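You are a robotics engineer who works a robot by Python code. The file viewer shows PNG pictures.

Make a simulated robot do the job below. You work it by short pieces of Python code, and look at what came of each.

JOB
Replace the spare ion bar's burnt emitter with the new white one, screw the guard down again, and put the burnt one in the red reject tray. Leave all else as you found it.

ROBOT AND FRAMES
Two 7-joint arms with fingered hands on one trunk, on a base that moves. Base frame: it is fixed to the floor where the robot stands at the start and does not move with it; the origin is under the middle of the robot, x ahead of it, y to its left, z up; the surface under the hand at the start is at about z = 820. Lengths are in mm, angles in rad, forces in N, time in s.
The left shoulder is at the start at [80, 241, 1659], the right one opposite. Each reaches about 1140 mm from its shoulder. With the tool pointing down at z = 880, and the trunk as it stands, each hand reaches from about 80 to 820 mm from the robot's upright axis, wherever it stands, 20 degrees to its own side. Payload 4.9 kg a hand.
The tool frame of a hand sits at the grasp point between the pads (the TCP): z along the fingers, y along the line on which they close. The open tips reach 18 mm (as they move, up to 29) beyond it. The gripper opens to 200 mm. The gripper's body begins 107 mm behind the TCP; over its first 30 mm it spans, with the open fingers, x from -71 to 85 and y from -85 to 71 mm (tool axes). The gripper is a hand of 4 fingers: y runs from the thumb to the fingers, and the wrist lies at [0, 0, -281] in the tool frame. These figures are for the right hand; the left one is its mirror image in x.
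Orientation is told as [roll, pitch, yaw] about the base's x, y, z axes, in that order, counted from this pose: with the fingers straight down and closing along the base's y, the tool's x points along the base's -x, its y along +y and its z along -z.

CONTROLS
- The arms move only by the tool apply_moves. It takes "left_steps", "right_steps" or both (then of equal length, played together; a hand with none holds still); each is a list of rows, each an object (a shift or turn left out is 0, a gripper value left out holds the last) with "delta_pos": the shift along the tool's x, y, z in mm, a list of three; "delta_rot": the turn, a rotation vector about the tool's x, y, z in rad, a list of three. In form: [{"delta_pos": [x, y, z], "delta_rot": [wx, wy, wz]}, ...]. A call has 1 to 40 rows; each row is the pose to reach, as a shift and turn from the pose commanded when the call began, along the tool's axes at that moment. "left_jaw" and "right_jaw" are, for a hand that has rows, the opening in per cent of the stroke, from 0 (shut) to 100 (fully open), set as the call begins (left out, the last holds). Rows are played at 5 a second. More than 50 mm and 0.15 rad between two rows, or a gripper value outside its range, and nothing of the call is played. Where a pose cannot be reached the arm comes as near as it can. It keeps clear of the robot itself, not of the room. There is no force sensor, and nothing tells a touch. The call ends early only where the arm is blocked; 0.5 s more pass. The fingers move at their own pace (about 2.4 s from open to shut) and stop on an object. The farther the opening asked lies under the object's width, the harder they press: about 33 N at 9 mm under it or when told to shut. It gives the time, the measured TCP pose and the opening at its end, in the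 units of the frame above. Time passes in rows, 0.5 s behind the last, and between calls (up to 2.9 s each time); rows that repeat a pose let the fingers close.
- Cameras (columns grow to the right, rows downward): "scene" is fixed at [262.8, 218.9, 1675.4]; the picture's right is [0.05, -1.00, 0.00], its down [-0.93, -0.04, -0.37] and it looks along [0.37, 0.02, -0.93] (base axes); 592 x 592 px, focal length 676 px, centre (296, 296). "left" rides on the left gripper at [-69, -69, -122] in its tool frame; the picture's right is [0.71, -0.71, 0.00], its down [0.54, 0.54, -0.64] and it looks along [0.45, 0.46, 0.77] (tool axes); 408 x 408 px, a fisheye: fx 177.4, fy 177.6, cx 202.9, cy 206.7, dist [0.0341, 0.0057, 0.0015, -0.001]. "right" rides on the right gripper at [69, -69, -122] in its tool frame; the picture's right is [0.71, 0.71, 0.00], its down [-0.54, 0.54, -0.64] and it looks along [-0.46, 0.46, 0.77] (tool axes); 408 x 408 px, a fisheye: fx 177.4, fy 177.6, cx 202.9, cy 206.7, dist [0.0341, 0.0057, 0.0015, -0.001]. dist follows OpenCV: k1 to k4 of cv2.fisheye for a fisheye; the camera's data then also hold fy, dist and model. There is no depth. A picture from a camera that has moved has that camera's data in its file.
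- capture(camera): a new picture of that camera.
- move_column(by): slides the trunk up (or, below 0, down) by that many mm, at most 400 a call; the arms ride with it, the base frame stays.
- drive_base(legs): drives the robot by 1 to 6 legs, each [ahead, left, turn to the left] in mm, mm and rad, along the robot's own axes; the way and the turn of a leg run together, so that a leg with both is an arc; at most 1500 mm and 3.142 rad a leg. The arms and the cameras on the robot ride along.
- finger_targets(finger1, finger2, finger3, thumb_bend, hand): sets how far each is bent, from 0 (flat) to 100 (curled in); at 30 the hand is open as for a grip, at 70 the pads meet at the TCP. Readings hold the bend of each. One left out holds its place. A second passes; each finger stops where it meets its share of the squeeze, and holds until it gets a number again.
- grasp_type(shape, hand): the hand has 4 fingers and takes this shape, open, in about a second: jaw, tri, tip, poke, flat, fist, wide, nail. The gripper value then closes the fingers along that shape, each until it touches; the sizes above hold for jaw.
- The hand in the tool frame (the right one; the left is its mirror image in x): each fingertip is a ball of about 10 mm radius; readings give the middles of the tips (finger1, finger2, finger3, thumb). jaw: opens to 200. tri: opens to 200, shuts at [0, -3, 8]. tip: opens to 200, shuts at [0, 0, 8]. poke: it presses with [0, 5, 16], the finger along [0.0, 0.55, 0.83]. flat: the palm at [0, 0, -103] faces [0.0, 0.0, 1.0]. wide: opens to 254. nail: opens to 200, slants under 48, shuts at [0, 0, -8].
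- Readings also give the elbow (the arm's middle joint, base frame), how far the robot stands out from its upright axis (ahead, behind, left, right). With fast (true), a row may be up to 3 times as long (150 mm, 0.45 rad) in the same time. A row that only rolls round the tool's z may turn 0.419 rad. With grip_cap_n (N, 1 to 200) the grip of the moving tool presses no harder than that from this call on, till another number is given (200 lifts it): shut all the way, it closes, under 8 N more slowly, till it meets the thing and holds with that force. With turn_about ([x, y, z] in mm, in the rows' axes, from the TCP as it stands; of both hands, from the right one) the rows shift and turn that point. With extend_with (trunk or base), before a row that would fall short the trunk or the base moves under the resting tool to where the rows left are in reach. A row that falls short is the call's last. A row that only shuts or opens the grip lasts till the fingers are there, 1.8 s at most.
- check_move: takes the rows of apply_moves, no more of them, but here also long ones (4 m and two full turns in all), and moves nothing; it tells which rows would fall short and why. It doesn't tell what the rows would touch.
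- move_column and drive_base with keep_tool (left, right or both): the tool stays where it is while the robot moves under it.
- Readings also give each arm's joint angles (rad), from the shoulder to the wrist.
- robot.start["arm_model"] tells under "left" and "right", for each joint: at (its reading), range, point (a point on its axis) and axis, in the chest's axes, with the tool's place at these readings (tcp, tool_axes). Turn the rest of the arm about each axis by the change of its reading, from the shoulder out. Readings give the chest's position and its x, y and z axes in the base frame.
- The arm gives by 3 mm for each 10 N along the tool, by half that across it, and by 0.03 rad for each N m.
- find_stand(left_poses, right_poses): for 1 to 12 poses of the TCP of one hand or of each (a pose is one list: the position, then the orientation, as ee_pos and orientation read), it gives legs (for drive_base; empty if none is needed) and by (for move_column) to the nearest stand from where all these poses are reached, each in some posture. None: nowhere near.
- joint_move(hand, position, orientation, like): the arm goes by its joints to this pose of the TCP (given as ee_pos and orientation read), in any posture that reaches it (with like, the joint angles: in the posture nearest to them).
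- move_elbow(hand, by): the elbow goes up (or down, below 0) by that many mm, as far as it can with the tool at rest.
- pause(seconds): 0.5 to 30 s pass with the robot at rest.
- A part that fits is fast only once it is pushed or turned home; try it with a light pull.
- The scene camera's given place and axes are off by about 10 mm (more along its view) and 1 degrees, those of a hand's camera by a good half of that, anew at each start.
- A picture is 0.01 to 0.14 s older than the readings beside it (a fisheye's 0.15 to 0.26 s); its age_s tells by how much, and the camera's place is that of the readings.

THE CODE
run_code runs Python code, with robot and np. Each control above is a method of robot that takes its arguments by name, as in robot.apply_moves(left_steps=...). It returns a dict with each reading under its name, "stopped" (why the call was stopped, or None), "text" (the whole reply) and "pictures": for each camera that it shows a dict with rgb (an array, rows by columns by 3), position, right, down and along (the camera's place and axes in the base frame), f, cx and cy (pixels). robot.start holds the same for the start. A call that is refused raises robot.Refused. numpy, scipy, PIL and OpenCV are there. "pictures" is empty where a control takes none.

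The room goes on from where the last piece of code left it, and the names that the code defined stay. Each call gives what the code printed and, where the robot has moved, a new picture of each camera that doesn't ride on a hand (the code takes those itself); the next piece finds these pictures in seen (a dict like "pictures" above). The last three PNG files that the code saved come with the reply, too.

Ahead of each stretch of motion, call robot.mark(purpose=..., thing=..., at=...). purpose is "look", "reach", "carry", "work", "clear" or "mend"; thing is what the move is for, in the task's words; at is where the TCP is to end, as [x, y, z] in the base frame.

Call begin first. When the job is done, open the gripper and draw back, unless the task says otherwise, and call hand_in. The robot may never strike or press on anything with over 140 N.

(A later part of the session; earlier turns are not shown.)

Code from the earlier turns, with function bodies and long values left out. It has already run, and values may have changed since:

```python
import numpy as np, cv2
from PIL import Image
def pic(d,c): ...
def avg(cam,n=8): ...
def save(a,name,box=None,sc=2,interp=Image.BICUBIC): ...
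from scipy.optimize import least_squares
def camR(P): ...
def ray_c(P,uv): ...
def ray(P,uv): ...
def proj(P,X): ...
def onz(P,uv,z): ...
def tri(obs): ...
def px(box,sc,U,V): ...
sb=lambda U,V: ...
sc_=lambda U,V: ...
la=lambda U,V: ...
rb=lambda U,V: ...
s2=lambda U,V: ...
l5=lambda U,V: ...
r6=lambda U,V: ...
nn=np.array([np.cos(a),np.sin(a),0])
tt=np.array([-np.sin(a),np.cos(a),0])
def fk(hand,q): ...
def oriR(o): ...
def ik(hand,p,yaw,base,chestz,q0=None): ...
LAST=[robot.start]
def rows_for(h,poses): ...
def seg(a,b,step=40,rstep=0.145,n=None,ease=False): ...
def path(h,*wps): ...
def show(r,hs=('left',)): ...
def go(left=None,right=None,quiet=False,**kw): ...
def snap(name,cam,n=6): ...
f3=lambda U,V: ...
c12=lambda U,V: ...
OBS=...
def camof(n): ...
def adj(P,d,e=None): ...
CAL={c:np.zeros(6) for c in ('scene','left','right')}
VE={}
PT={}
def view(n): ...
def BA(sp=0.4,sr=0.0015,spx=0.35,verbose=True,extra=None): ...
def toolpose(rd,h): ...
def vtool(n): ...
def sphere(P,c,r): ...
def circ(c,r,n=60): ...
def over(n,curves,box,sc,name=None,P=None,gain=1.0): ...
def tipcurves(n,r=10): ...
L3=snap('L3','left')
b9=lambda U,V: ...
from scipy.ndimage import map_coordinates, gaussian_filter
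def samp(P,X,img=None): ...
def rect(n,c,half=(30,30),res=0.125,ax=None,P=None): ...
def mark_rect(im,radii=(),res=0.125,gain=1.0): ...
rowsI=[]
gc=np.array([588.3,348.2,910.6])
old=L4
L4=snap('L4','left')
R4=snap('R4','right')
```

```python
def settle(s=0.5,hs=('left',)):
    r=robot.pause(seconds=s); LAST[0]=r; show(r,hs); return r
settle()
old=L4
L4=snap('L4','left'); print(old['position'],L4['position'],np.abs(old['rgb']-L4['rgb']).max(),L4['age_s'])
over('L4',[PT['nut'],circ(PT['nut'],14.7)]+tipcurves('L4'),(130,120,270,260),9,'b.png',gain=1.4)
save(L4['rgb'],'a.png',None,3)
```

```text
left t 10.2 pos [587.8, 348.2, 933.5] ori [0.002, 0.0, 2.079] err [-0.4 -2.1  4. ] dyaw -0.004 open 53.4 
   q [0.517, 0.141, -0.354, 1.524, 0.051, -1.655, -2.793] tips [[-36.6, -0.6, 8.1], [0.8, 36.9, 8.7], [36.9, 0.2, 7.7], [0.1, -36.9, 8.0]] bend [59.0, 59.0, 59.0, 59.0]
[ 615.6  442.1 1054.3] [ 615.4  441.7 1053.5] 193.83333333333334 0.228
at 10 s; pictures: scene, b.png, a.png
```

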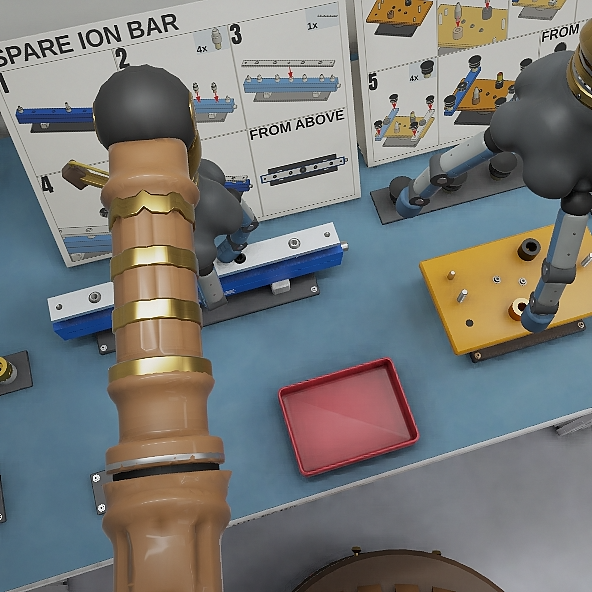

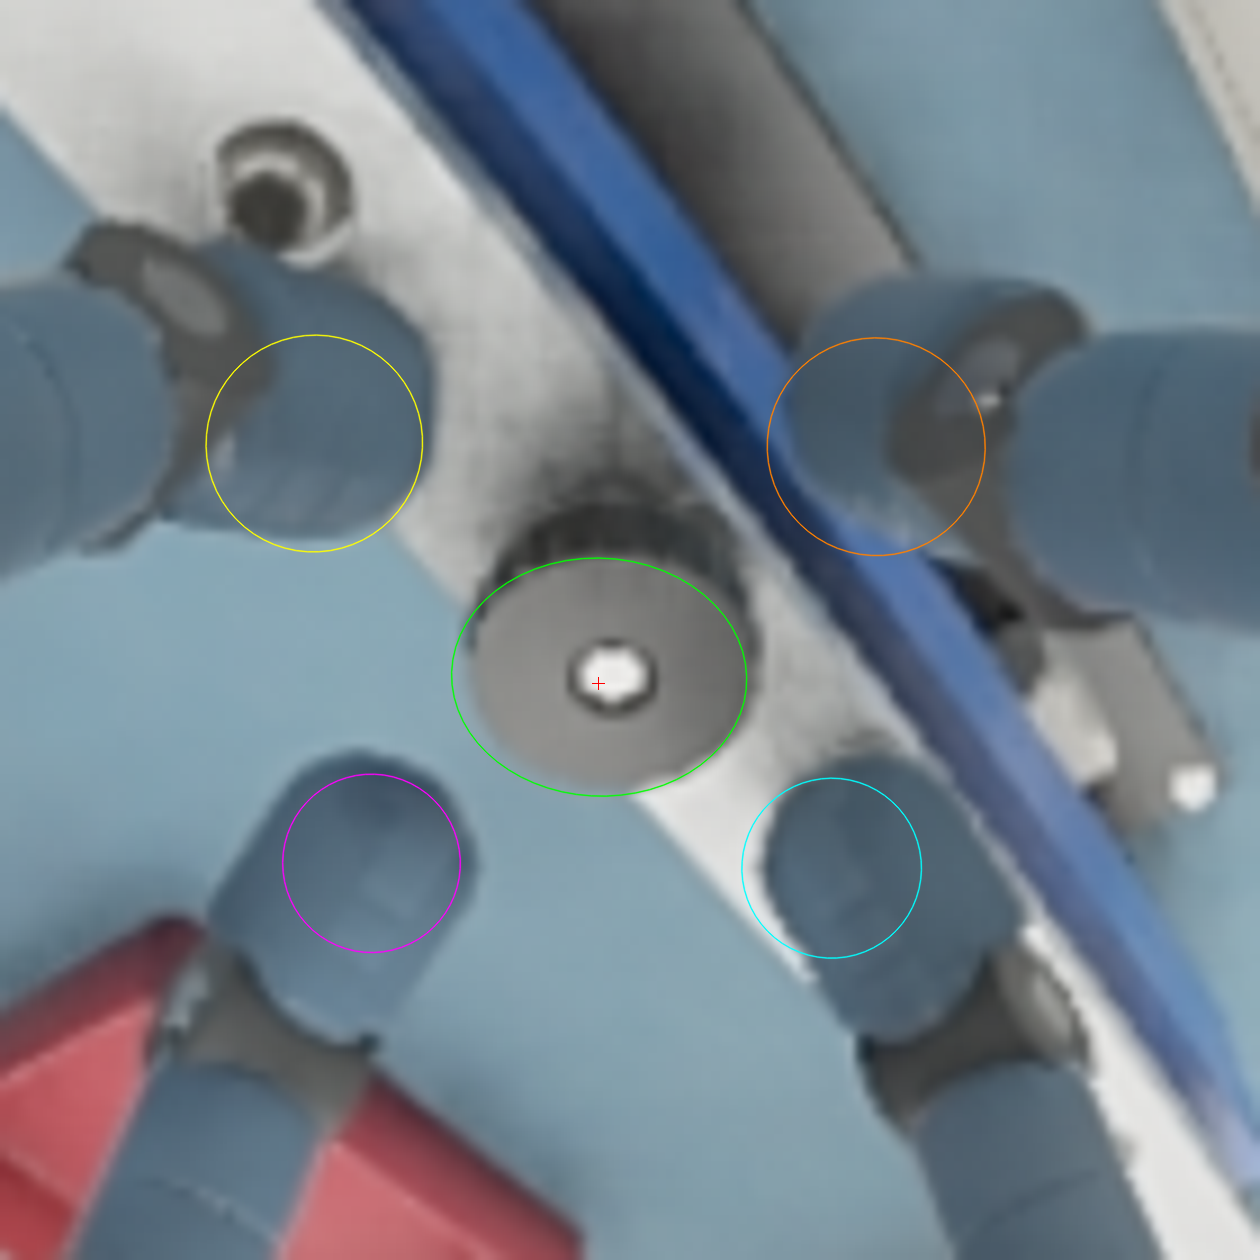

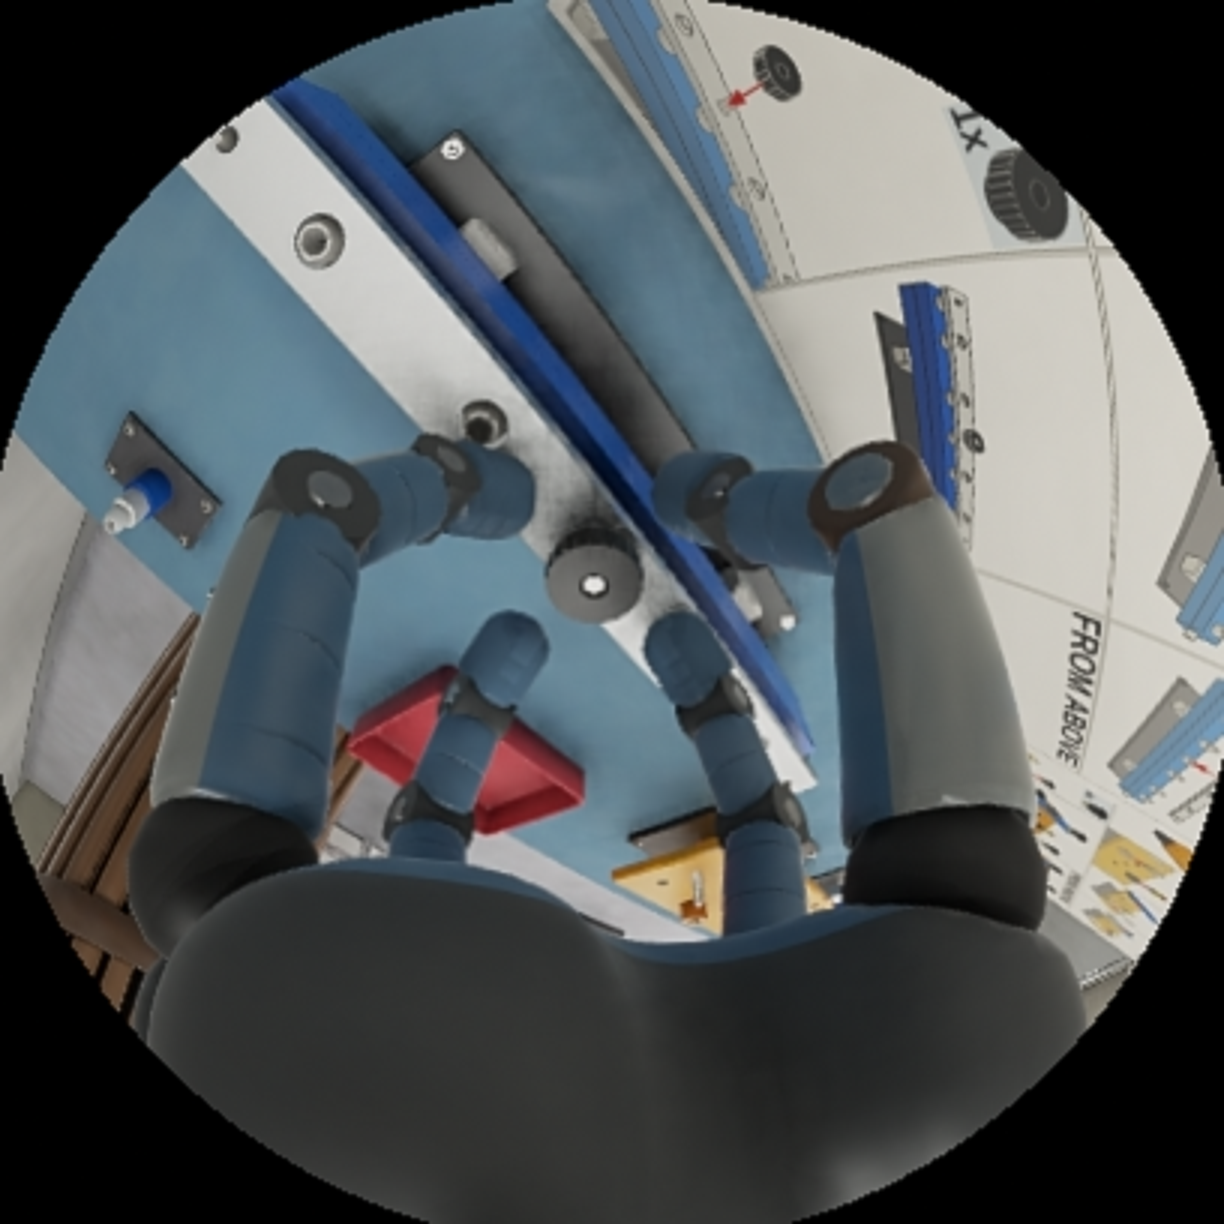

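```python
b9=lambda U,V:px((130,120),9,U,V)
for k,uv in {'nut':b9(612,677),'e2':b9(267,212),'e1':f3(314,243),'bL':None,'nutpic':f3(778,73),'nuticon':f3(1028,194),'mid2':f3(1112,616),'h4':f3(130,429),'h3':f3(112,467),'h1':f3(206,507),'h2':f3(184,537),'new':f3(113,525),'scrLf':f3(453,149),'pinL':f3(225,138)}.items():
    if uv: OBS[k]['L4']=uv
OBS['scrRf']={'L3':px((130,100),9,1152,868),'L4':b9(1193,787)}
LOOSE={'L1':3,'L2':3,'L3':3}
import inspect
def BA(sp=0.7,sr=0.002,spx=0.35,verbose=True,extra=None):
    names=[k for k in OBS if len(OBS[k])>1]; vs=sorted({v for k in names for v in OBS[k]}); hv=[v for v in vs if v[0]!='S']
    for k in names:
        if k not in PT: PT[k]=tri([(view(v),uv) for v,uv in OBS[k].items()])[0]
    x0=np.r_[CAL['scene'],CAL['left'],CAL['right'],np.concatenate([VE.get(v,np.zeros(6)) for v in hv]),np.concatenate([PT[k] for k in names])]
    idx={v:[i for i,k in enumerate(names) if v in OBS[k]] for v in vs}; uv={v:np.array([OBS[names[i]][v] for i in idx[v]]) for v in vs}
    def unpack(x):
        CAL['scene'],CAL['left'],CAL['right']=x[:6],x[6:12],x[12:18]
        for j,v in enumerate(hv): VE[v]=x[18+6*j:24+6*j]
        X=x[18+6*len(hv):].reshape(-1,3)
        for k,p in zip(names,X): PT[k]=p
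        return X
    def f(x):
        X=unpack(x); o=[((np.atleast_2d(proj(view(v),X[idx[v]]))-uv[v])/(spx*(1.5 if v[0]=='R' else 1))).ravel() for v in vs]
        o+=[x[:3]/10,x[3:6]/0.017,x[6:9]/5,x[9:12]/0.01,x[12:15]/5,x[15:18]/0.01]
        o+=[np.r_[VE[v][:3]/sp/LOOSE.get(v,1),VE[v][3:5]/sr/(1.5 if v in LOOSE else 1),VE[v][5]/sr/(10 if v in LOOSE else 1)] for v in hv]
        if extra: o.append(extra())
        return np.concatenate(o)
    r=least_squares(f,x0,loss='soft_l1',f_scale=2,x_scale='jac',max_nfev=40); X=unpack(r.x)
    cov=np.linalg.pinv(r.jac.T@r.jac); sd=np.sqrt(np.diag(cov))
    if verbose:
        for i,c in enumerate(CAL): print(c,CAL[c][:3],CAL[c][3:]*1000,'sd',sd[6*i:6*i+3],sd[6*i+3:6*i+6]*1000)
        for v in vs:
            e=np.linalg.norm(np.atleast_2d(proj(view(v),X[idx[v]]))-uv[v],axis=1)
            print(v,len(e),'rms',round(np.sqrt((e**2).mean()),2),'bad',[(names[idx[v][i]],round(float(e[i]),1)) for i in np.where(e>1)[0]], *((VE[v][:3],VE[v][3:]*1000) if v in VE else ''))
        for i,k in enumerate(names):
            if not k.startswith('_'): print(k,PT[k],'sd',sd[18+6*len(hv)+3*i:21+6*len(hv)+3*i])
BA()
d=np.abs(L4['rgb']*L3['rgb'][300:380,150:300].mean()/L4['rgb'][300:380,150:300].mean()-L3['rgb'])
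save(d*5,'a.png',(60,120,340,300),5)
```

```text
scene [ 7.23 14.22  6.75] [11.41  2.34 -0.76] sd [4.11 4.1  4.82] [4.19 4.49 5.44]
left [3.25 3.11 1.39] [ 2.81  8.54 -0.34] sd [0.69 2.58 3.04] [2.15 4.04 4.56]
right [-1.2   1.32 -1.08] [ 1.8  -2.34 -0.25] sd [3.51 3.75 3.7 ] [7.32 6.88 6.19]
L0 9 rms 0.17 bad [] [0.15 0.06 0.03] [ 0.41 -0.28 -0.18]
L1 17 rms 0.29 bad [] [-0.86  0.81 -1.5 ] [0.76 0.39 4.05]
L2 15 rms 0.31 bad [] [-0.19  0.59  0.4 ] [ 0.22  2.41 12.94]
L3 18 rms 0.4 bad [('h1', 1.1)] [ 1.96 -0.27  0.02] [-2.74 -1.38 -0.41]
L4 14 rms 0.47 bad [('h2', 1.1), ('mid2', 1.0)] [-0.21 -0.14  0.1 ] [0.43 0.08 0.18]
R0 7 rms 0.21 bad [] [ 0.02 -0.01  0.03] [-0.11  0.04 -0.03]
S0 21 rms 0.25 bad []
pinL [532.83 506.8  910.26] sd [0.74 0.74 4.32]
e1 [547.15 465.72 913.13] sd [0.64 0.63 4.31]
e2 [570.1  399.71 913.42] sd [0.66 0.67 4.3 ]
cLfar [543.04 523.31 908.35] sd [0.77 0.79 4.35]
cLnear [514.55 513.3  908.98] sd [0.82 0.83 4.34]
nut [588.71 348.02 925.98] sd [0.85 0.87 4.24]
e3 [607.5  295.64 911.34] sd [1.19 1.15 4.34]
e4 [630.87 229.51 911.94] sd [1.51 1.51 4.33]
pinR [644.9  189.49 910.81] sd [1.69 1.73 4.3 ]
scrR [605.81 202.05 824.87] sd [1.68 1.69 4.74]
scrL [510.07 471.6  826.65] sd [0.88 1.   5.1 ]
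h1 [368.67 394.1  822.38] sd [1.53 1.49 4.61]
h2 [334.7  382.16 822.82] sd [1.73 1.69 4.62]
h3 [312.39 444.73 822.24] sd [1.82 1.76 4.61]
h4 [346.48 456.82 822.27] sd [1.62 1.57 4.6 ]
new [340.7  419.22 864.81] sd [1.64 1.6  4.45]
bR [752.57 140.73 821.53] sd [2.63 2.23 5.08]
bL [623.36 540.09 821.8 ] sd [0.87 0.96 4.81]
mid2 [774.05 297.98 942.89] sd [1.72 1.51 4.26]
4 [689.64 550.73 945.89] sd [1.92 1.44 5.26]
nutpic [678.94 478.99 881.82] sd [0.96 0.81 4.61]
nuticon [722.03 437.92 929.88] sd [1.38 0.95 4.41]
scrLf [571.89 494.14 823.29] sd [0.84 0.86 5.42]
scrRf [668.19 219.45 821.57] sd [ 2.98 11.01 13.18]
at 10 s; pictures: a.png
```

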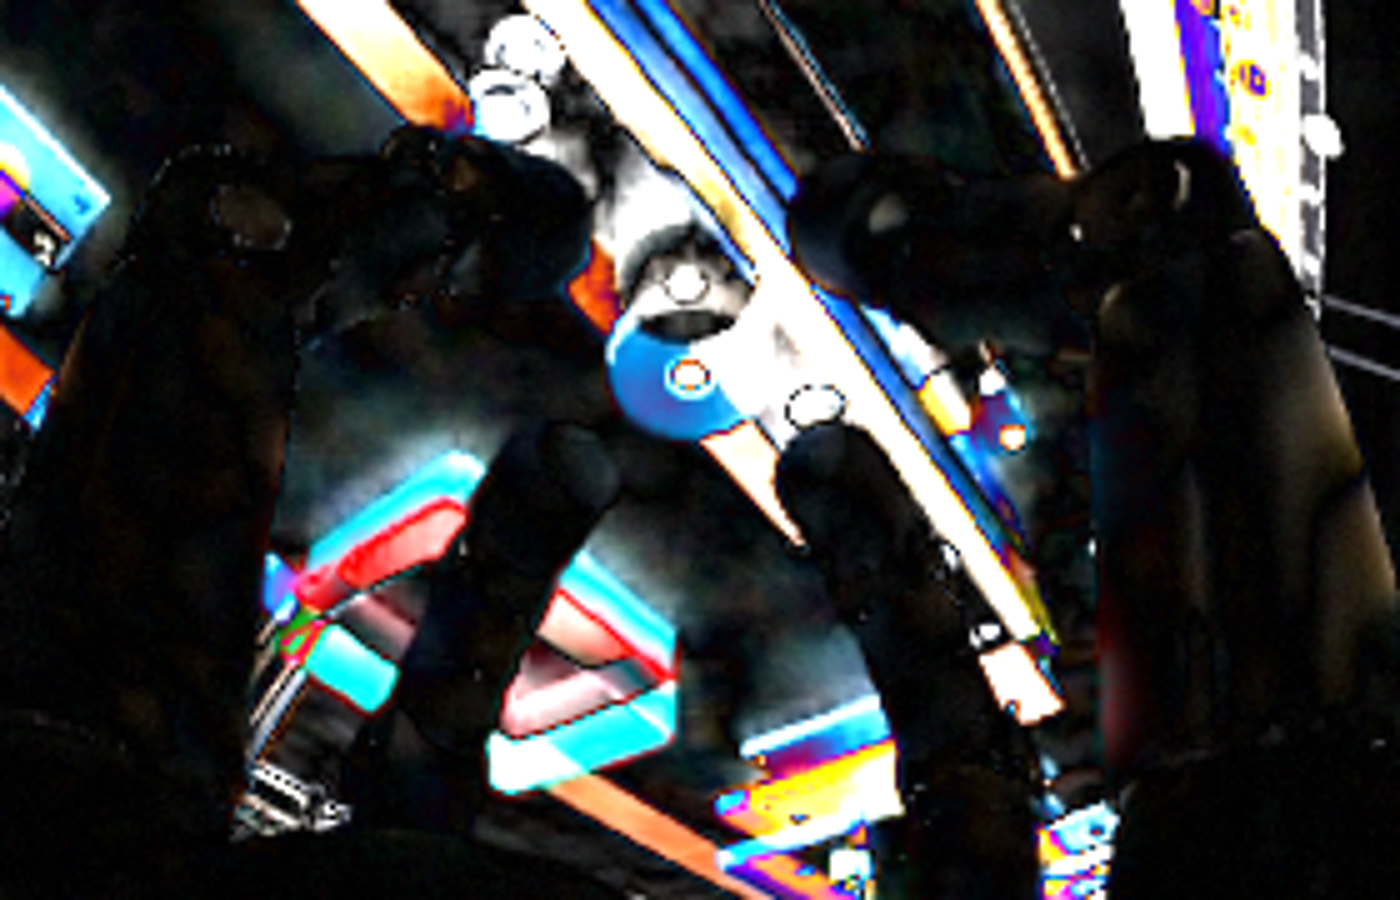

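```python
robot.mark(purpose='work',thing='thumb nut of the guard',at=[588.5,348,930])
pn=np.array([588.6,350.0,928.8])
r=go(left=[(pn,-4.2)]*4,left_jaw=8)
L5=snap('L5','left')
r=go(left=[(pn,y) for y in (-4.1,-3.9,-3.6,-3.2,-2.8,-2.4,-2.0,-1.6,-1.3)])
settle()
L6=snap('L6','left')
Image.fromarray(np.hstack([over(n,[PT['nut']],(155,150,245,240),8,gain=1.5) for n in ('L5','L6')])).save('b.png')
save(L6['rgb'],'a.png',None,3)
```

```text
left t 11.8 pos [588.9, 348.0, 929.9] ori [0.002, 0.0, 2.081] err [ 0.3 -2.   1.1] dyaw -0.002 open 28.1 
   q [0.517, 0.141, -0.356, 1.518, 0.049, -1.649, -2.789] tips [[-20.7, 0.2, 6.2], [0.1, 19.0, 5.6], [20.2, -0.8, 6.1], [-0.1, -19.8, 6.8]] bend [67.0, 67.0, 67.0, 65.0]
left t 14.2 pos [586.0, 351.8, 932.3] ori [0.001, 0.004, -1.293] err [-2.6  1.8  3.5] dyaw 0.007 open 27.6 
   q [0.3, 0.133, -0.105, 1.524, 0.007, -1.653, 0.08] tips [[-23.1, -5.7, 6.4], [-7.3, 21.1, 5.9], [16.3, 4.3, 3.5], [0.5, -20.2, 6.0]] bend [65.0, 67.0, 70.0, 65.0]
left t 14.7 pos [586.0, 351.7, 932.3] ori [-0.001, 0.006, -1.295] err [-2.6  1.7  3.5] dyaw 0.005 open 28.2 
   q [0.3, 0.133, -0.105, 1.524, 0.007, -1.655, 0.079] tips [[-23.4, -5.1, 6.9], [-7.3, 21.1, 5.9], [16.3, 4.3, 3.5], [0.5, -20.2, 6.0]] bend [65.0, 67.0, 70.0, 65.0]
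at 15 s; pictures: scene, b.png, a.png
```

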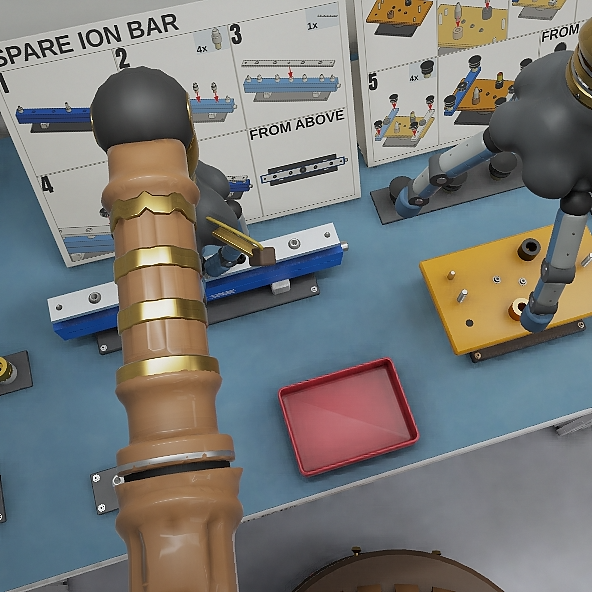

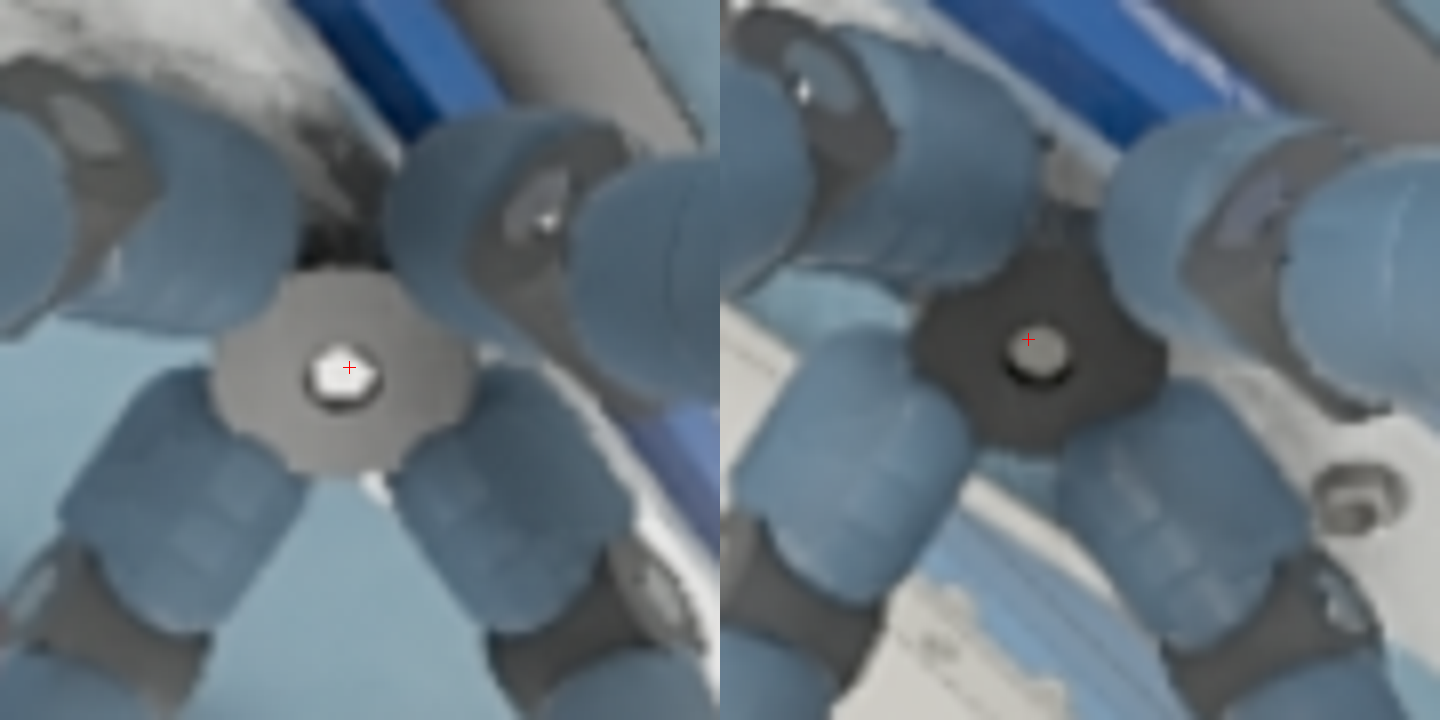

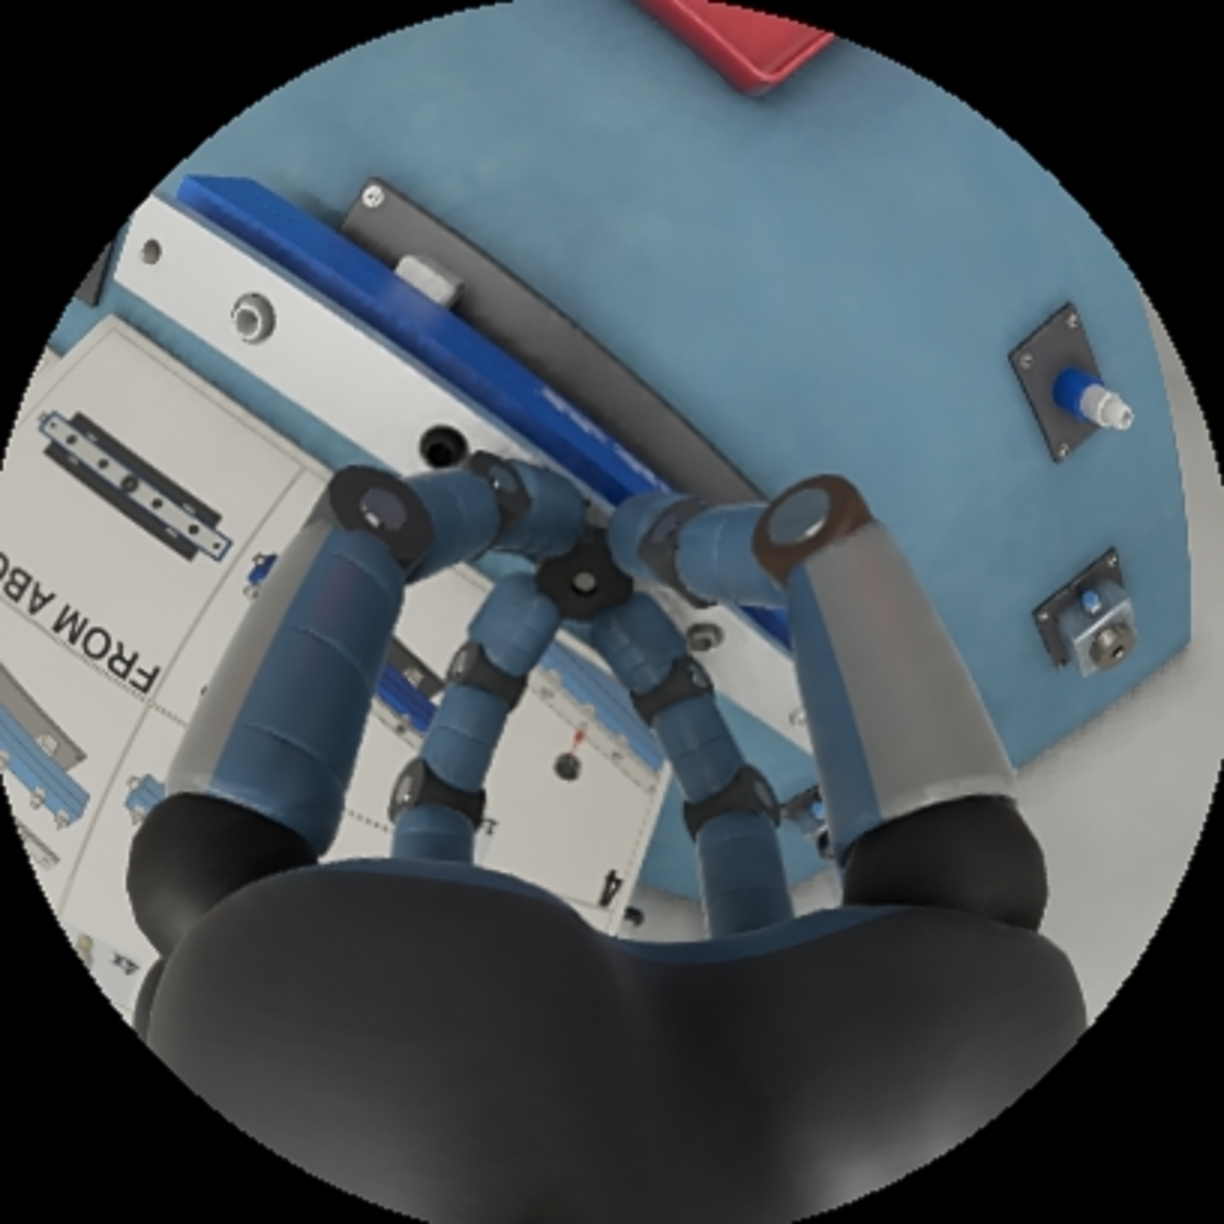

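```python
Image.fromarray(np.hstack([over(n,tipcurves(n)+[circ(PT['nut'],14.7),circ(PT['nut']-[0,0,10],14.7)],(155,150,245,240),8,gain=1.5) for n in ('L5','L6')])).save('b.png')
R6=snap('R6','right'); save(R6['rgb'],'c.png',(250,190,320,260),14)
S6=snap('S6','scene'); over('S6',tipcurves('L6'),(170,210,290,310),10,'a.png',gain=1.3)
```

```text
at 15 s; pictures: b.png, c.png, a.png
```

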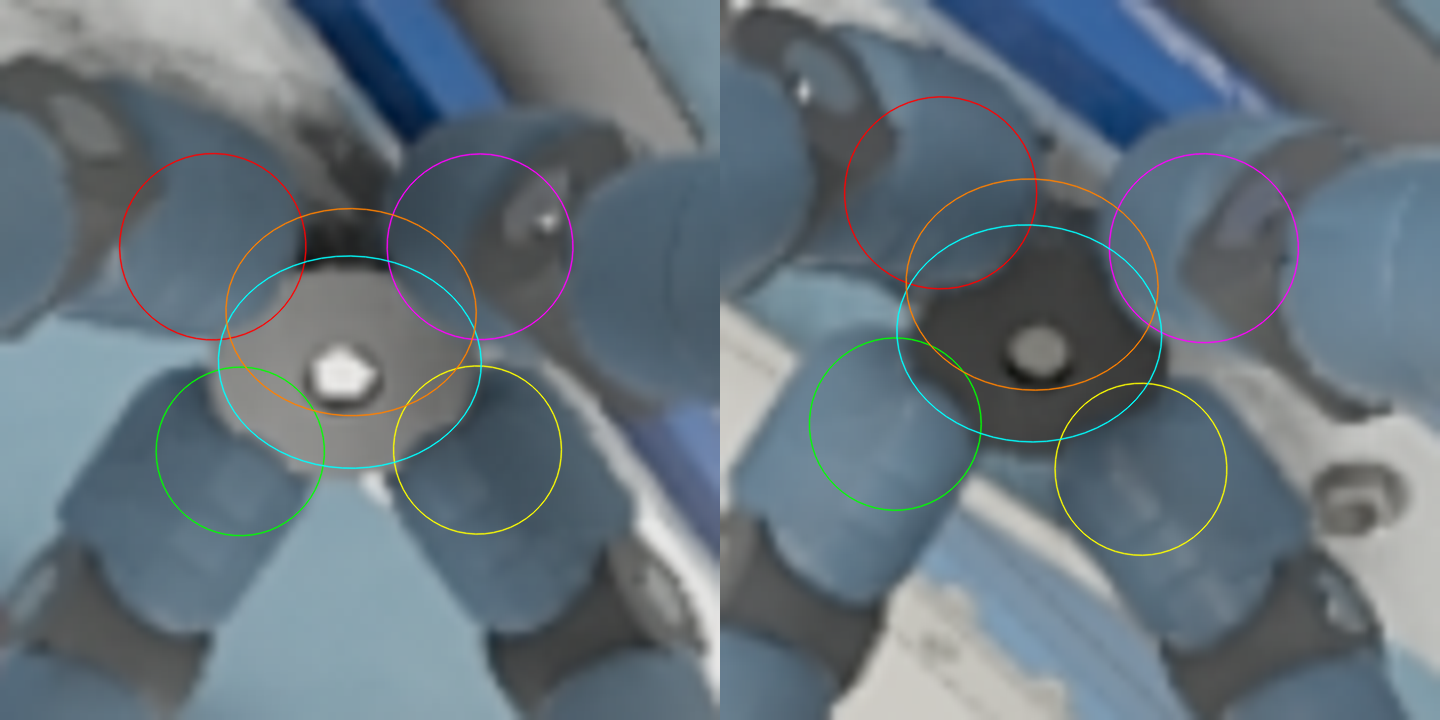

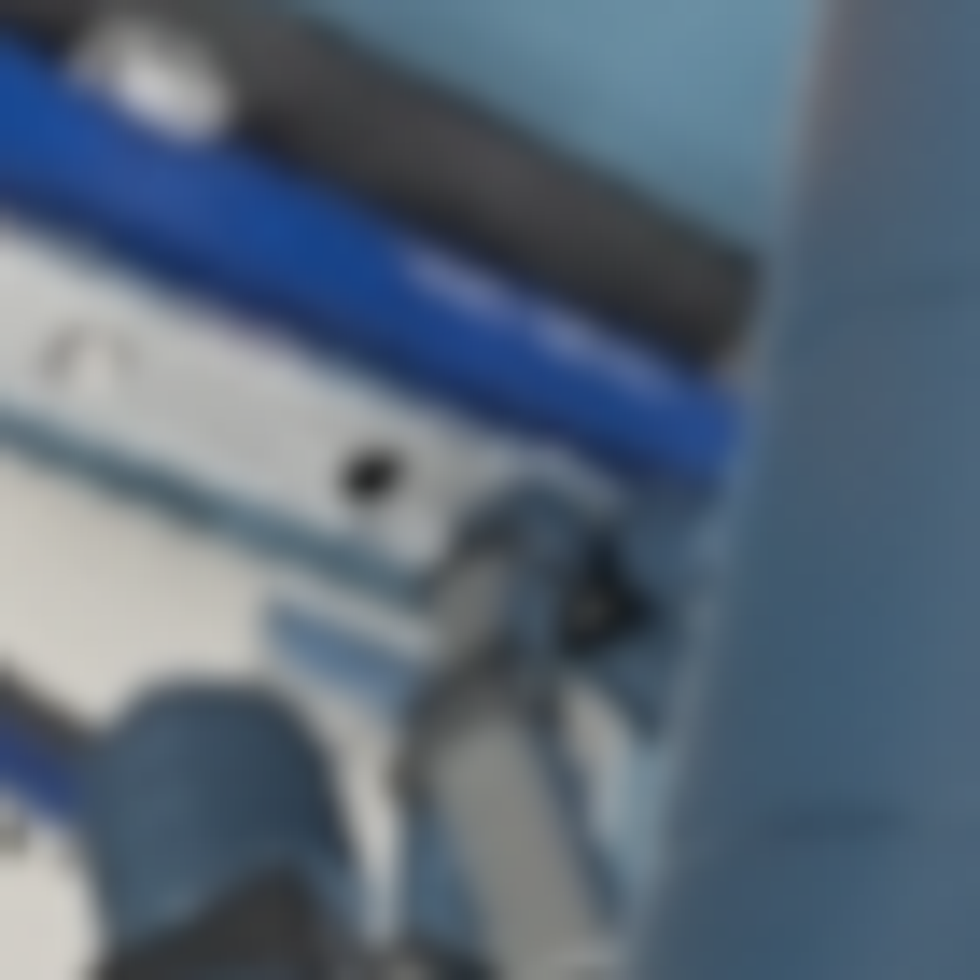

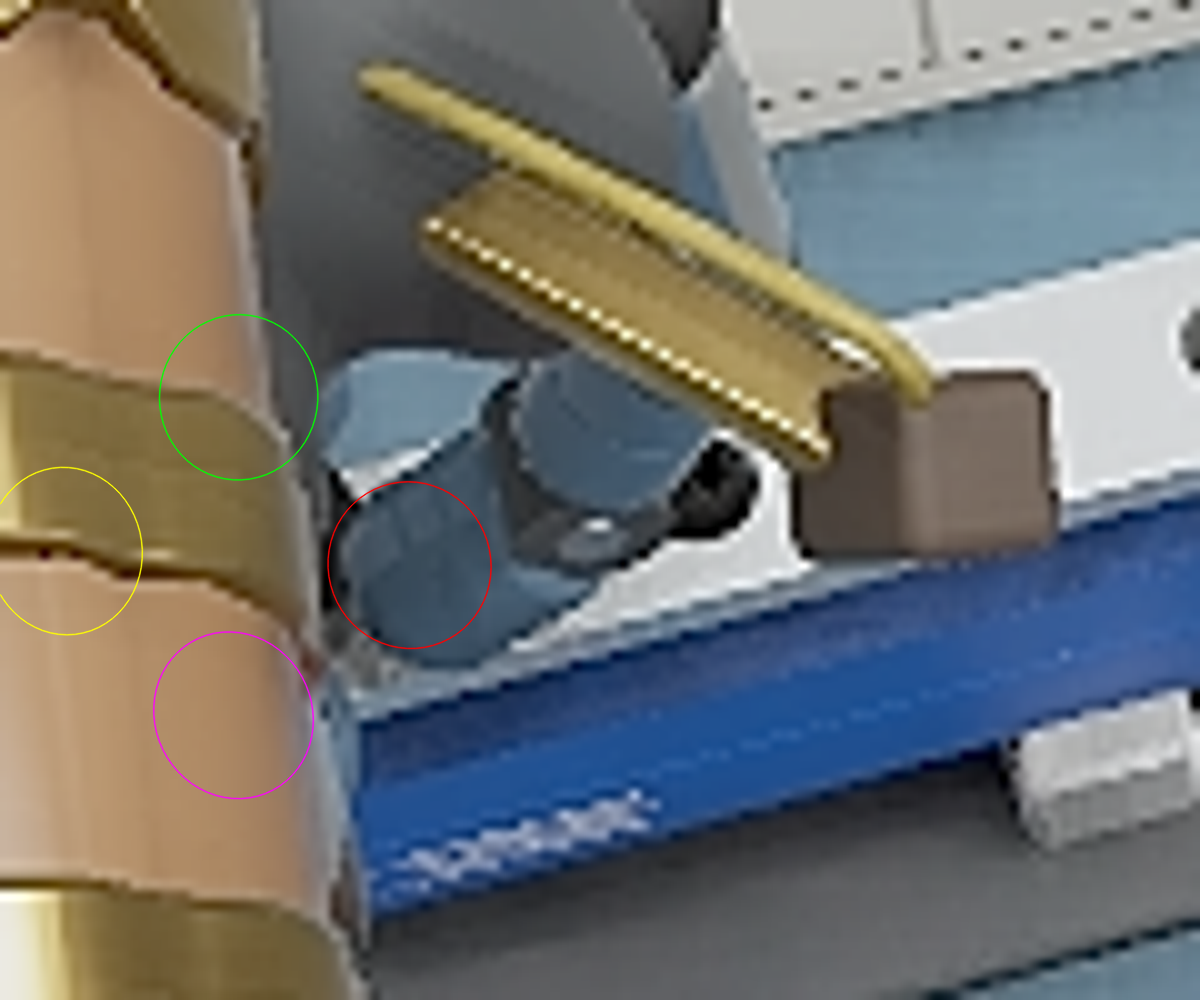

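```python
r=go(left=[(pn,y) for y in (-1.2,-0.9,-0.5,-0.1,0.3,0.7,1.1,1.4,1.5)],left_jaw=8,grip_cap_n=12)
settle()
L7=snap('L7','left')
Image.fromarray(np.hstack([over(n,[PT['nut']],(155,150,245,240),8,gain=1.5) for n in ('L6','L7')])).save('b.png')
save(L7['rgb'],'a.png',None,3)
```

```text
left t 17.2 pos [588.7, 344.5, 931.6] ori [-0.001, -0.002, 1.503] err [ 0.1 -5.5  2.8] dyaw 0.003 open 27.8 
   q [0.155, 0.129, 0.054, 1.525, -0.007, -1.649, 2.864] tips [[-24.3, -6.2, 7.9], [-7.4, 21.8, 5.8], [16.6, 4.6, 3.9], [-0.2, -20.5, 6.8]] bend [65.0, 66.0, 69.0, 65.0]
left t 17.7 pos [588.7, 344.6, 931.6] ori [-0.003, -0.002, 1.502] err [ 0.1 -5.4  2.8] dyaw 0.002 open 27.7 
   q [0.155, 0.129, 0.054, 1.525, -0.007, -1.649, 2.864] tips [[-24.3, -6.2, 7.9], [-7.4, 21.8, 5.8], [16.6, 4.6, 3.9], [-0.2, -20.5, 6.8]] bend [65.0, 66.0, 69.0, 65.0]
at 18 s; pictures: scene, b.png, a.png
```

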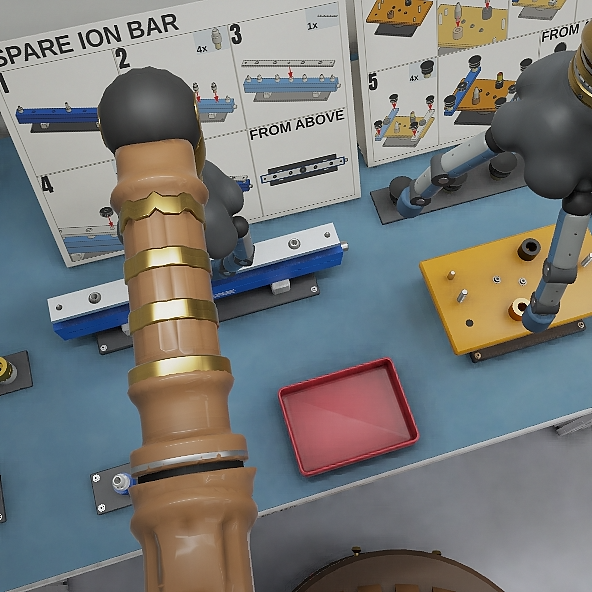

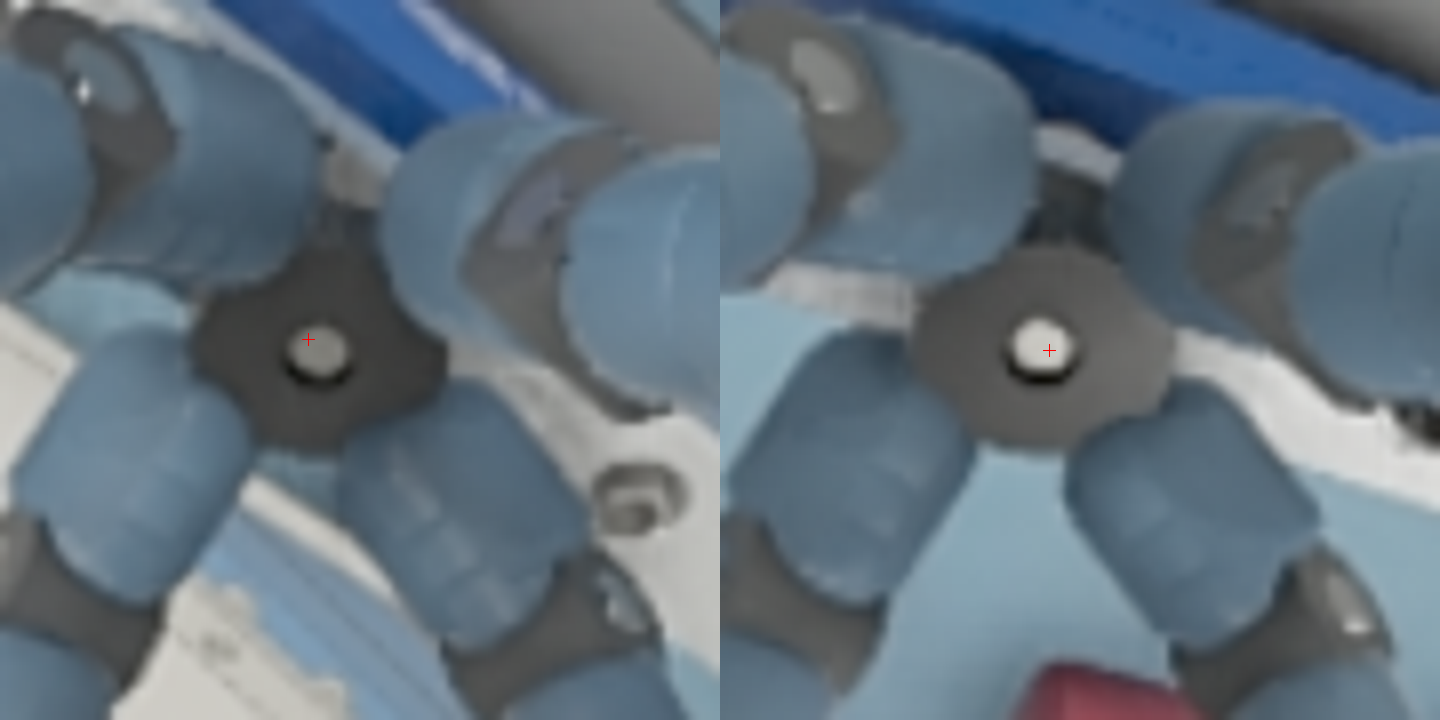

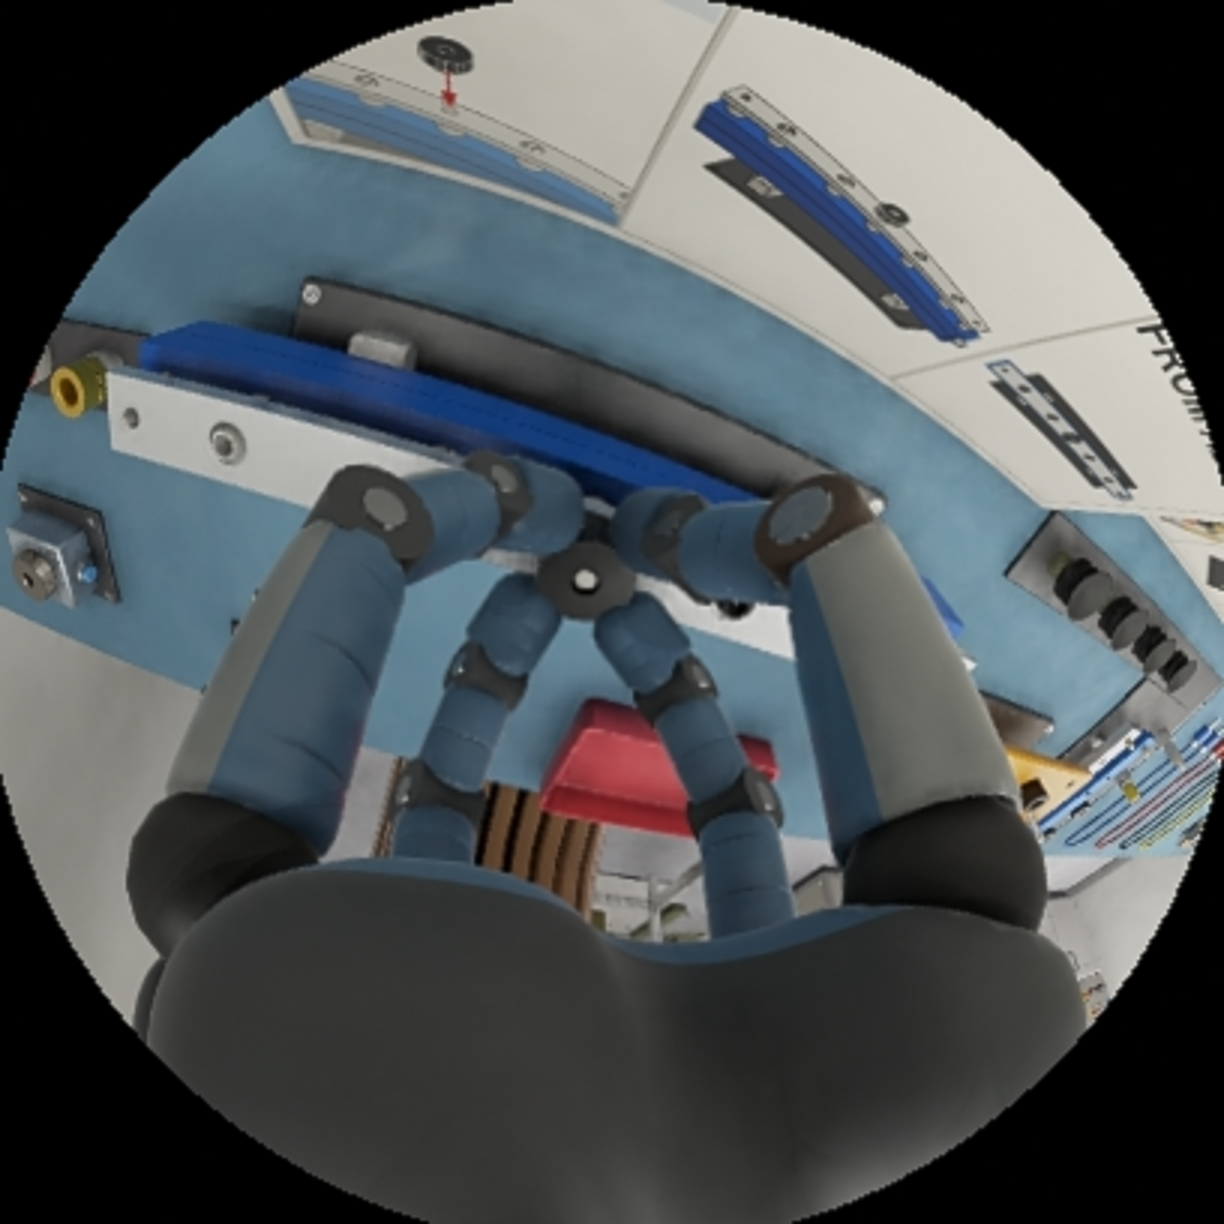

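```python
def roll(p,y0,y1):
    d=y1-y0; s=np.sign(d); st=[0.2]+[None]+[0.2]; n=int(np.ceil((abs(d)-0.4)/0.41)); inc=[0.2]+[(abs(d)-0.4)/n]*n+[0.2]
    return [(p,y0+s*v) for v in np.cumsum(inc)]
YA,YB=-4.3,1.55
r=go(left=[(pn,1.5)]+roll(pn,1.5,YA),left_jaw=22)
L8=snap('L8','left')
r=go(left=[(pn,YA)]*2,left_jaw=8,grip_cap_n=15)
L9=snap('L9','left')
r=go(left=roll(pn,YA,YB))
settle()
L10=snap('L10','left')
Image.fromarray(np.hstack([over(n,[PT['nut']],(160,155,240,235),7,gain=1.5) for n in ('L8','L9','L10')])).save('b.png')
```

```text
left t 22.2 pos [580.3, 349.4, 932.8] ori [0.048, 0.015, 3.12] err [-8.3 -0.6  4. ] dyaw 1.137 open 48.8 
   q [0.496, 0.117, -0.286, 1.546, 0.082, -1.651, -1.794] tips [[-32.5, -0.2, 9.5], [-28.0, 26.5, -0.7], [29.0, 0.0, 7.0], [0.6, -31.1, 7.5]] bend [61.0, 65.0, 62.0, 60.0]
STOPPED stopped in row 16 (left hand): the arm was blocked; the commanded pose is now the measured one time: 22.2
left_ee_pos: [580.3, 349.4, 932.8]
left_orientation: [0.048, 0.015, 3.12]
left_opening: 48.8
left_shape: jaw
left_bend: [61.0, 65.0, 62.0, 60.0]
left_fingertips: [[-32.5, -0.2, 9.5], [-28.0, 26.5, -0.7], [29.0, 0.0, 7.0], [0.6, -31.1, 7.5]]
left_joint angles: [0.496, 0.117, -0.286, 1.546, 0.082, -1.651, -1.794]
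left_elbow: [165.1, 274.9, 1217.8]
right_ee_pos: [589.7, 5.2, 1097.6]
right_orientation: [-0.002, 0.003, -0.002]
right_opening: 200.1
right_shape: jaw
right_bend: [30.0, 30.0, 30.0, 30.0]
right_fingertips: [[108.7, 0.3, 8.2], [0.3, 109.1, 7.9], [-109.1, 0.8, 8.2], [1.0, -110.0, 8.2]]
right_joint angles: [-0.255, 0.304, -0.243, 1.707, 0.079, -2.002, -1.051]
right_elbow: [244.6, -190.0, 1244.6]
left joints allow a turn about the tool's z of: [1.396, -4.712]
trunk travel left (down, up): [-677.0, 163.0]
robot x, y, heading: [-0.2, 2.5, -0.006]
stands out: [710.0, 300.0, 451.0, 335.0]
chest position: [5.9, 1.7, 1660.1]
chest axes: [[1.0, -0.0016, -0.0032], [0.0016, 1.0, -0.0009], [0.0032, 0.0009, 1.0]]
stopped in row 16 (left hand): the arm was blocked; the commanded pose is now the measured one
left t 24.9 pos [563.2, 354.9, 932.2] ori [0.057, -0.008, -3.011] err [-25.4   4.9   3.4] dyaw 1.289 open 16.1 
   q [0.504, 0.099, -0.272, 1.566, 0.084, -1.672, -1.67] tips [[-13.5, -0.4, 6.0], [0.0, 14.0, 6.0], [15.9, -12.4, 6.0], [-0.5, -14.0, 6.0]] bend [70.0, 69.0, 68.0, 67.0]
left t 33.1 pos [585.4, 339.8, 934.0] ori [0.041, 0.06, 2.773] err [ -3.2 -10.2   5.2] dyaw 1.223 open 18.8 
   q [-0.459, 1.302, 2.363, 1.573, -1.117, -0.866, 2.909] tips [[-15.7, 8.1, 6.5], [0.3, 13.3, 5.4], [11.0, 9.2, 5.1], [-0.1, -32.6, 12.2]] bend [69.0, 70.0, 71.0, 64.0]
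left t 33.6 pos [585.3, 339.8, 934.1] ori [0.04, 0.062, 2.771] err [ -3.3 -10.2   5.3] dyaw 1.221 open 18.8 
   q [-0.457, 1.3, 2.363, 1.571, -1.115, -0.867, 2.906] tips [[-15.7, 8.1, 6.5], [0.4, 12.5, 4.9], [11.0, 9.2, 5.1], [-0.1, -32.6, 12.2]] bend [69.0, 70.0, 71.0, 64.0]
at 34 s; pictures: scene, b.png
```

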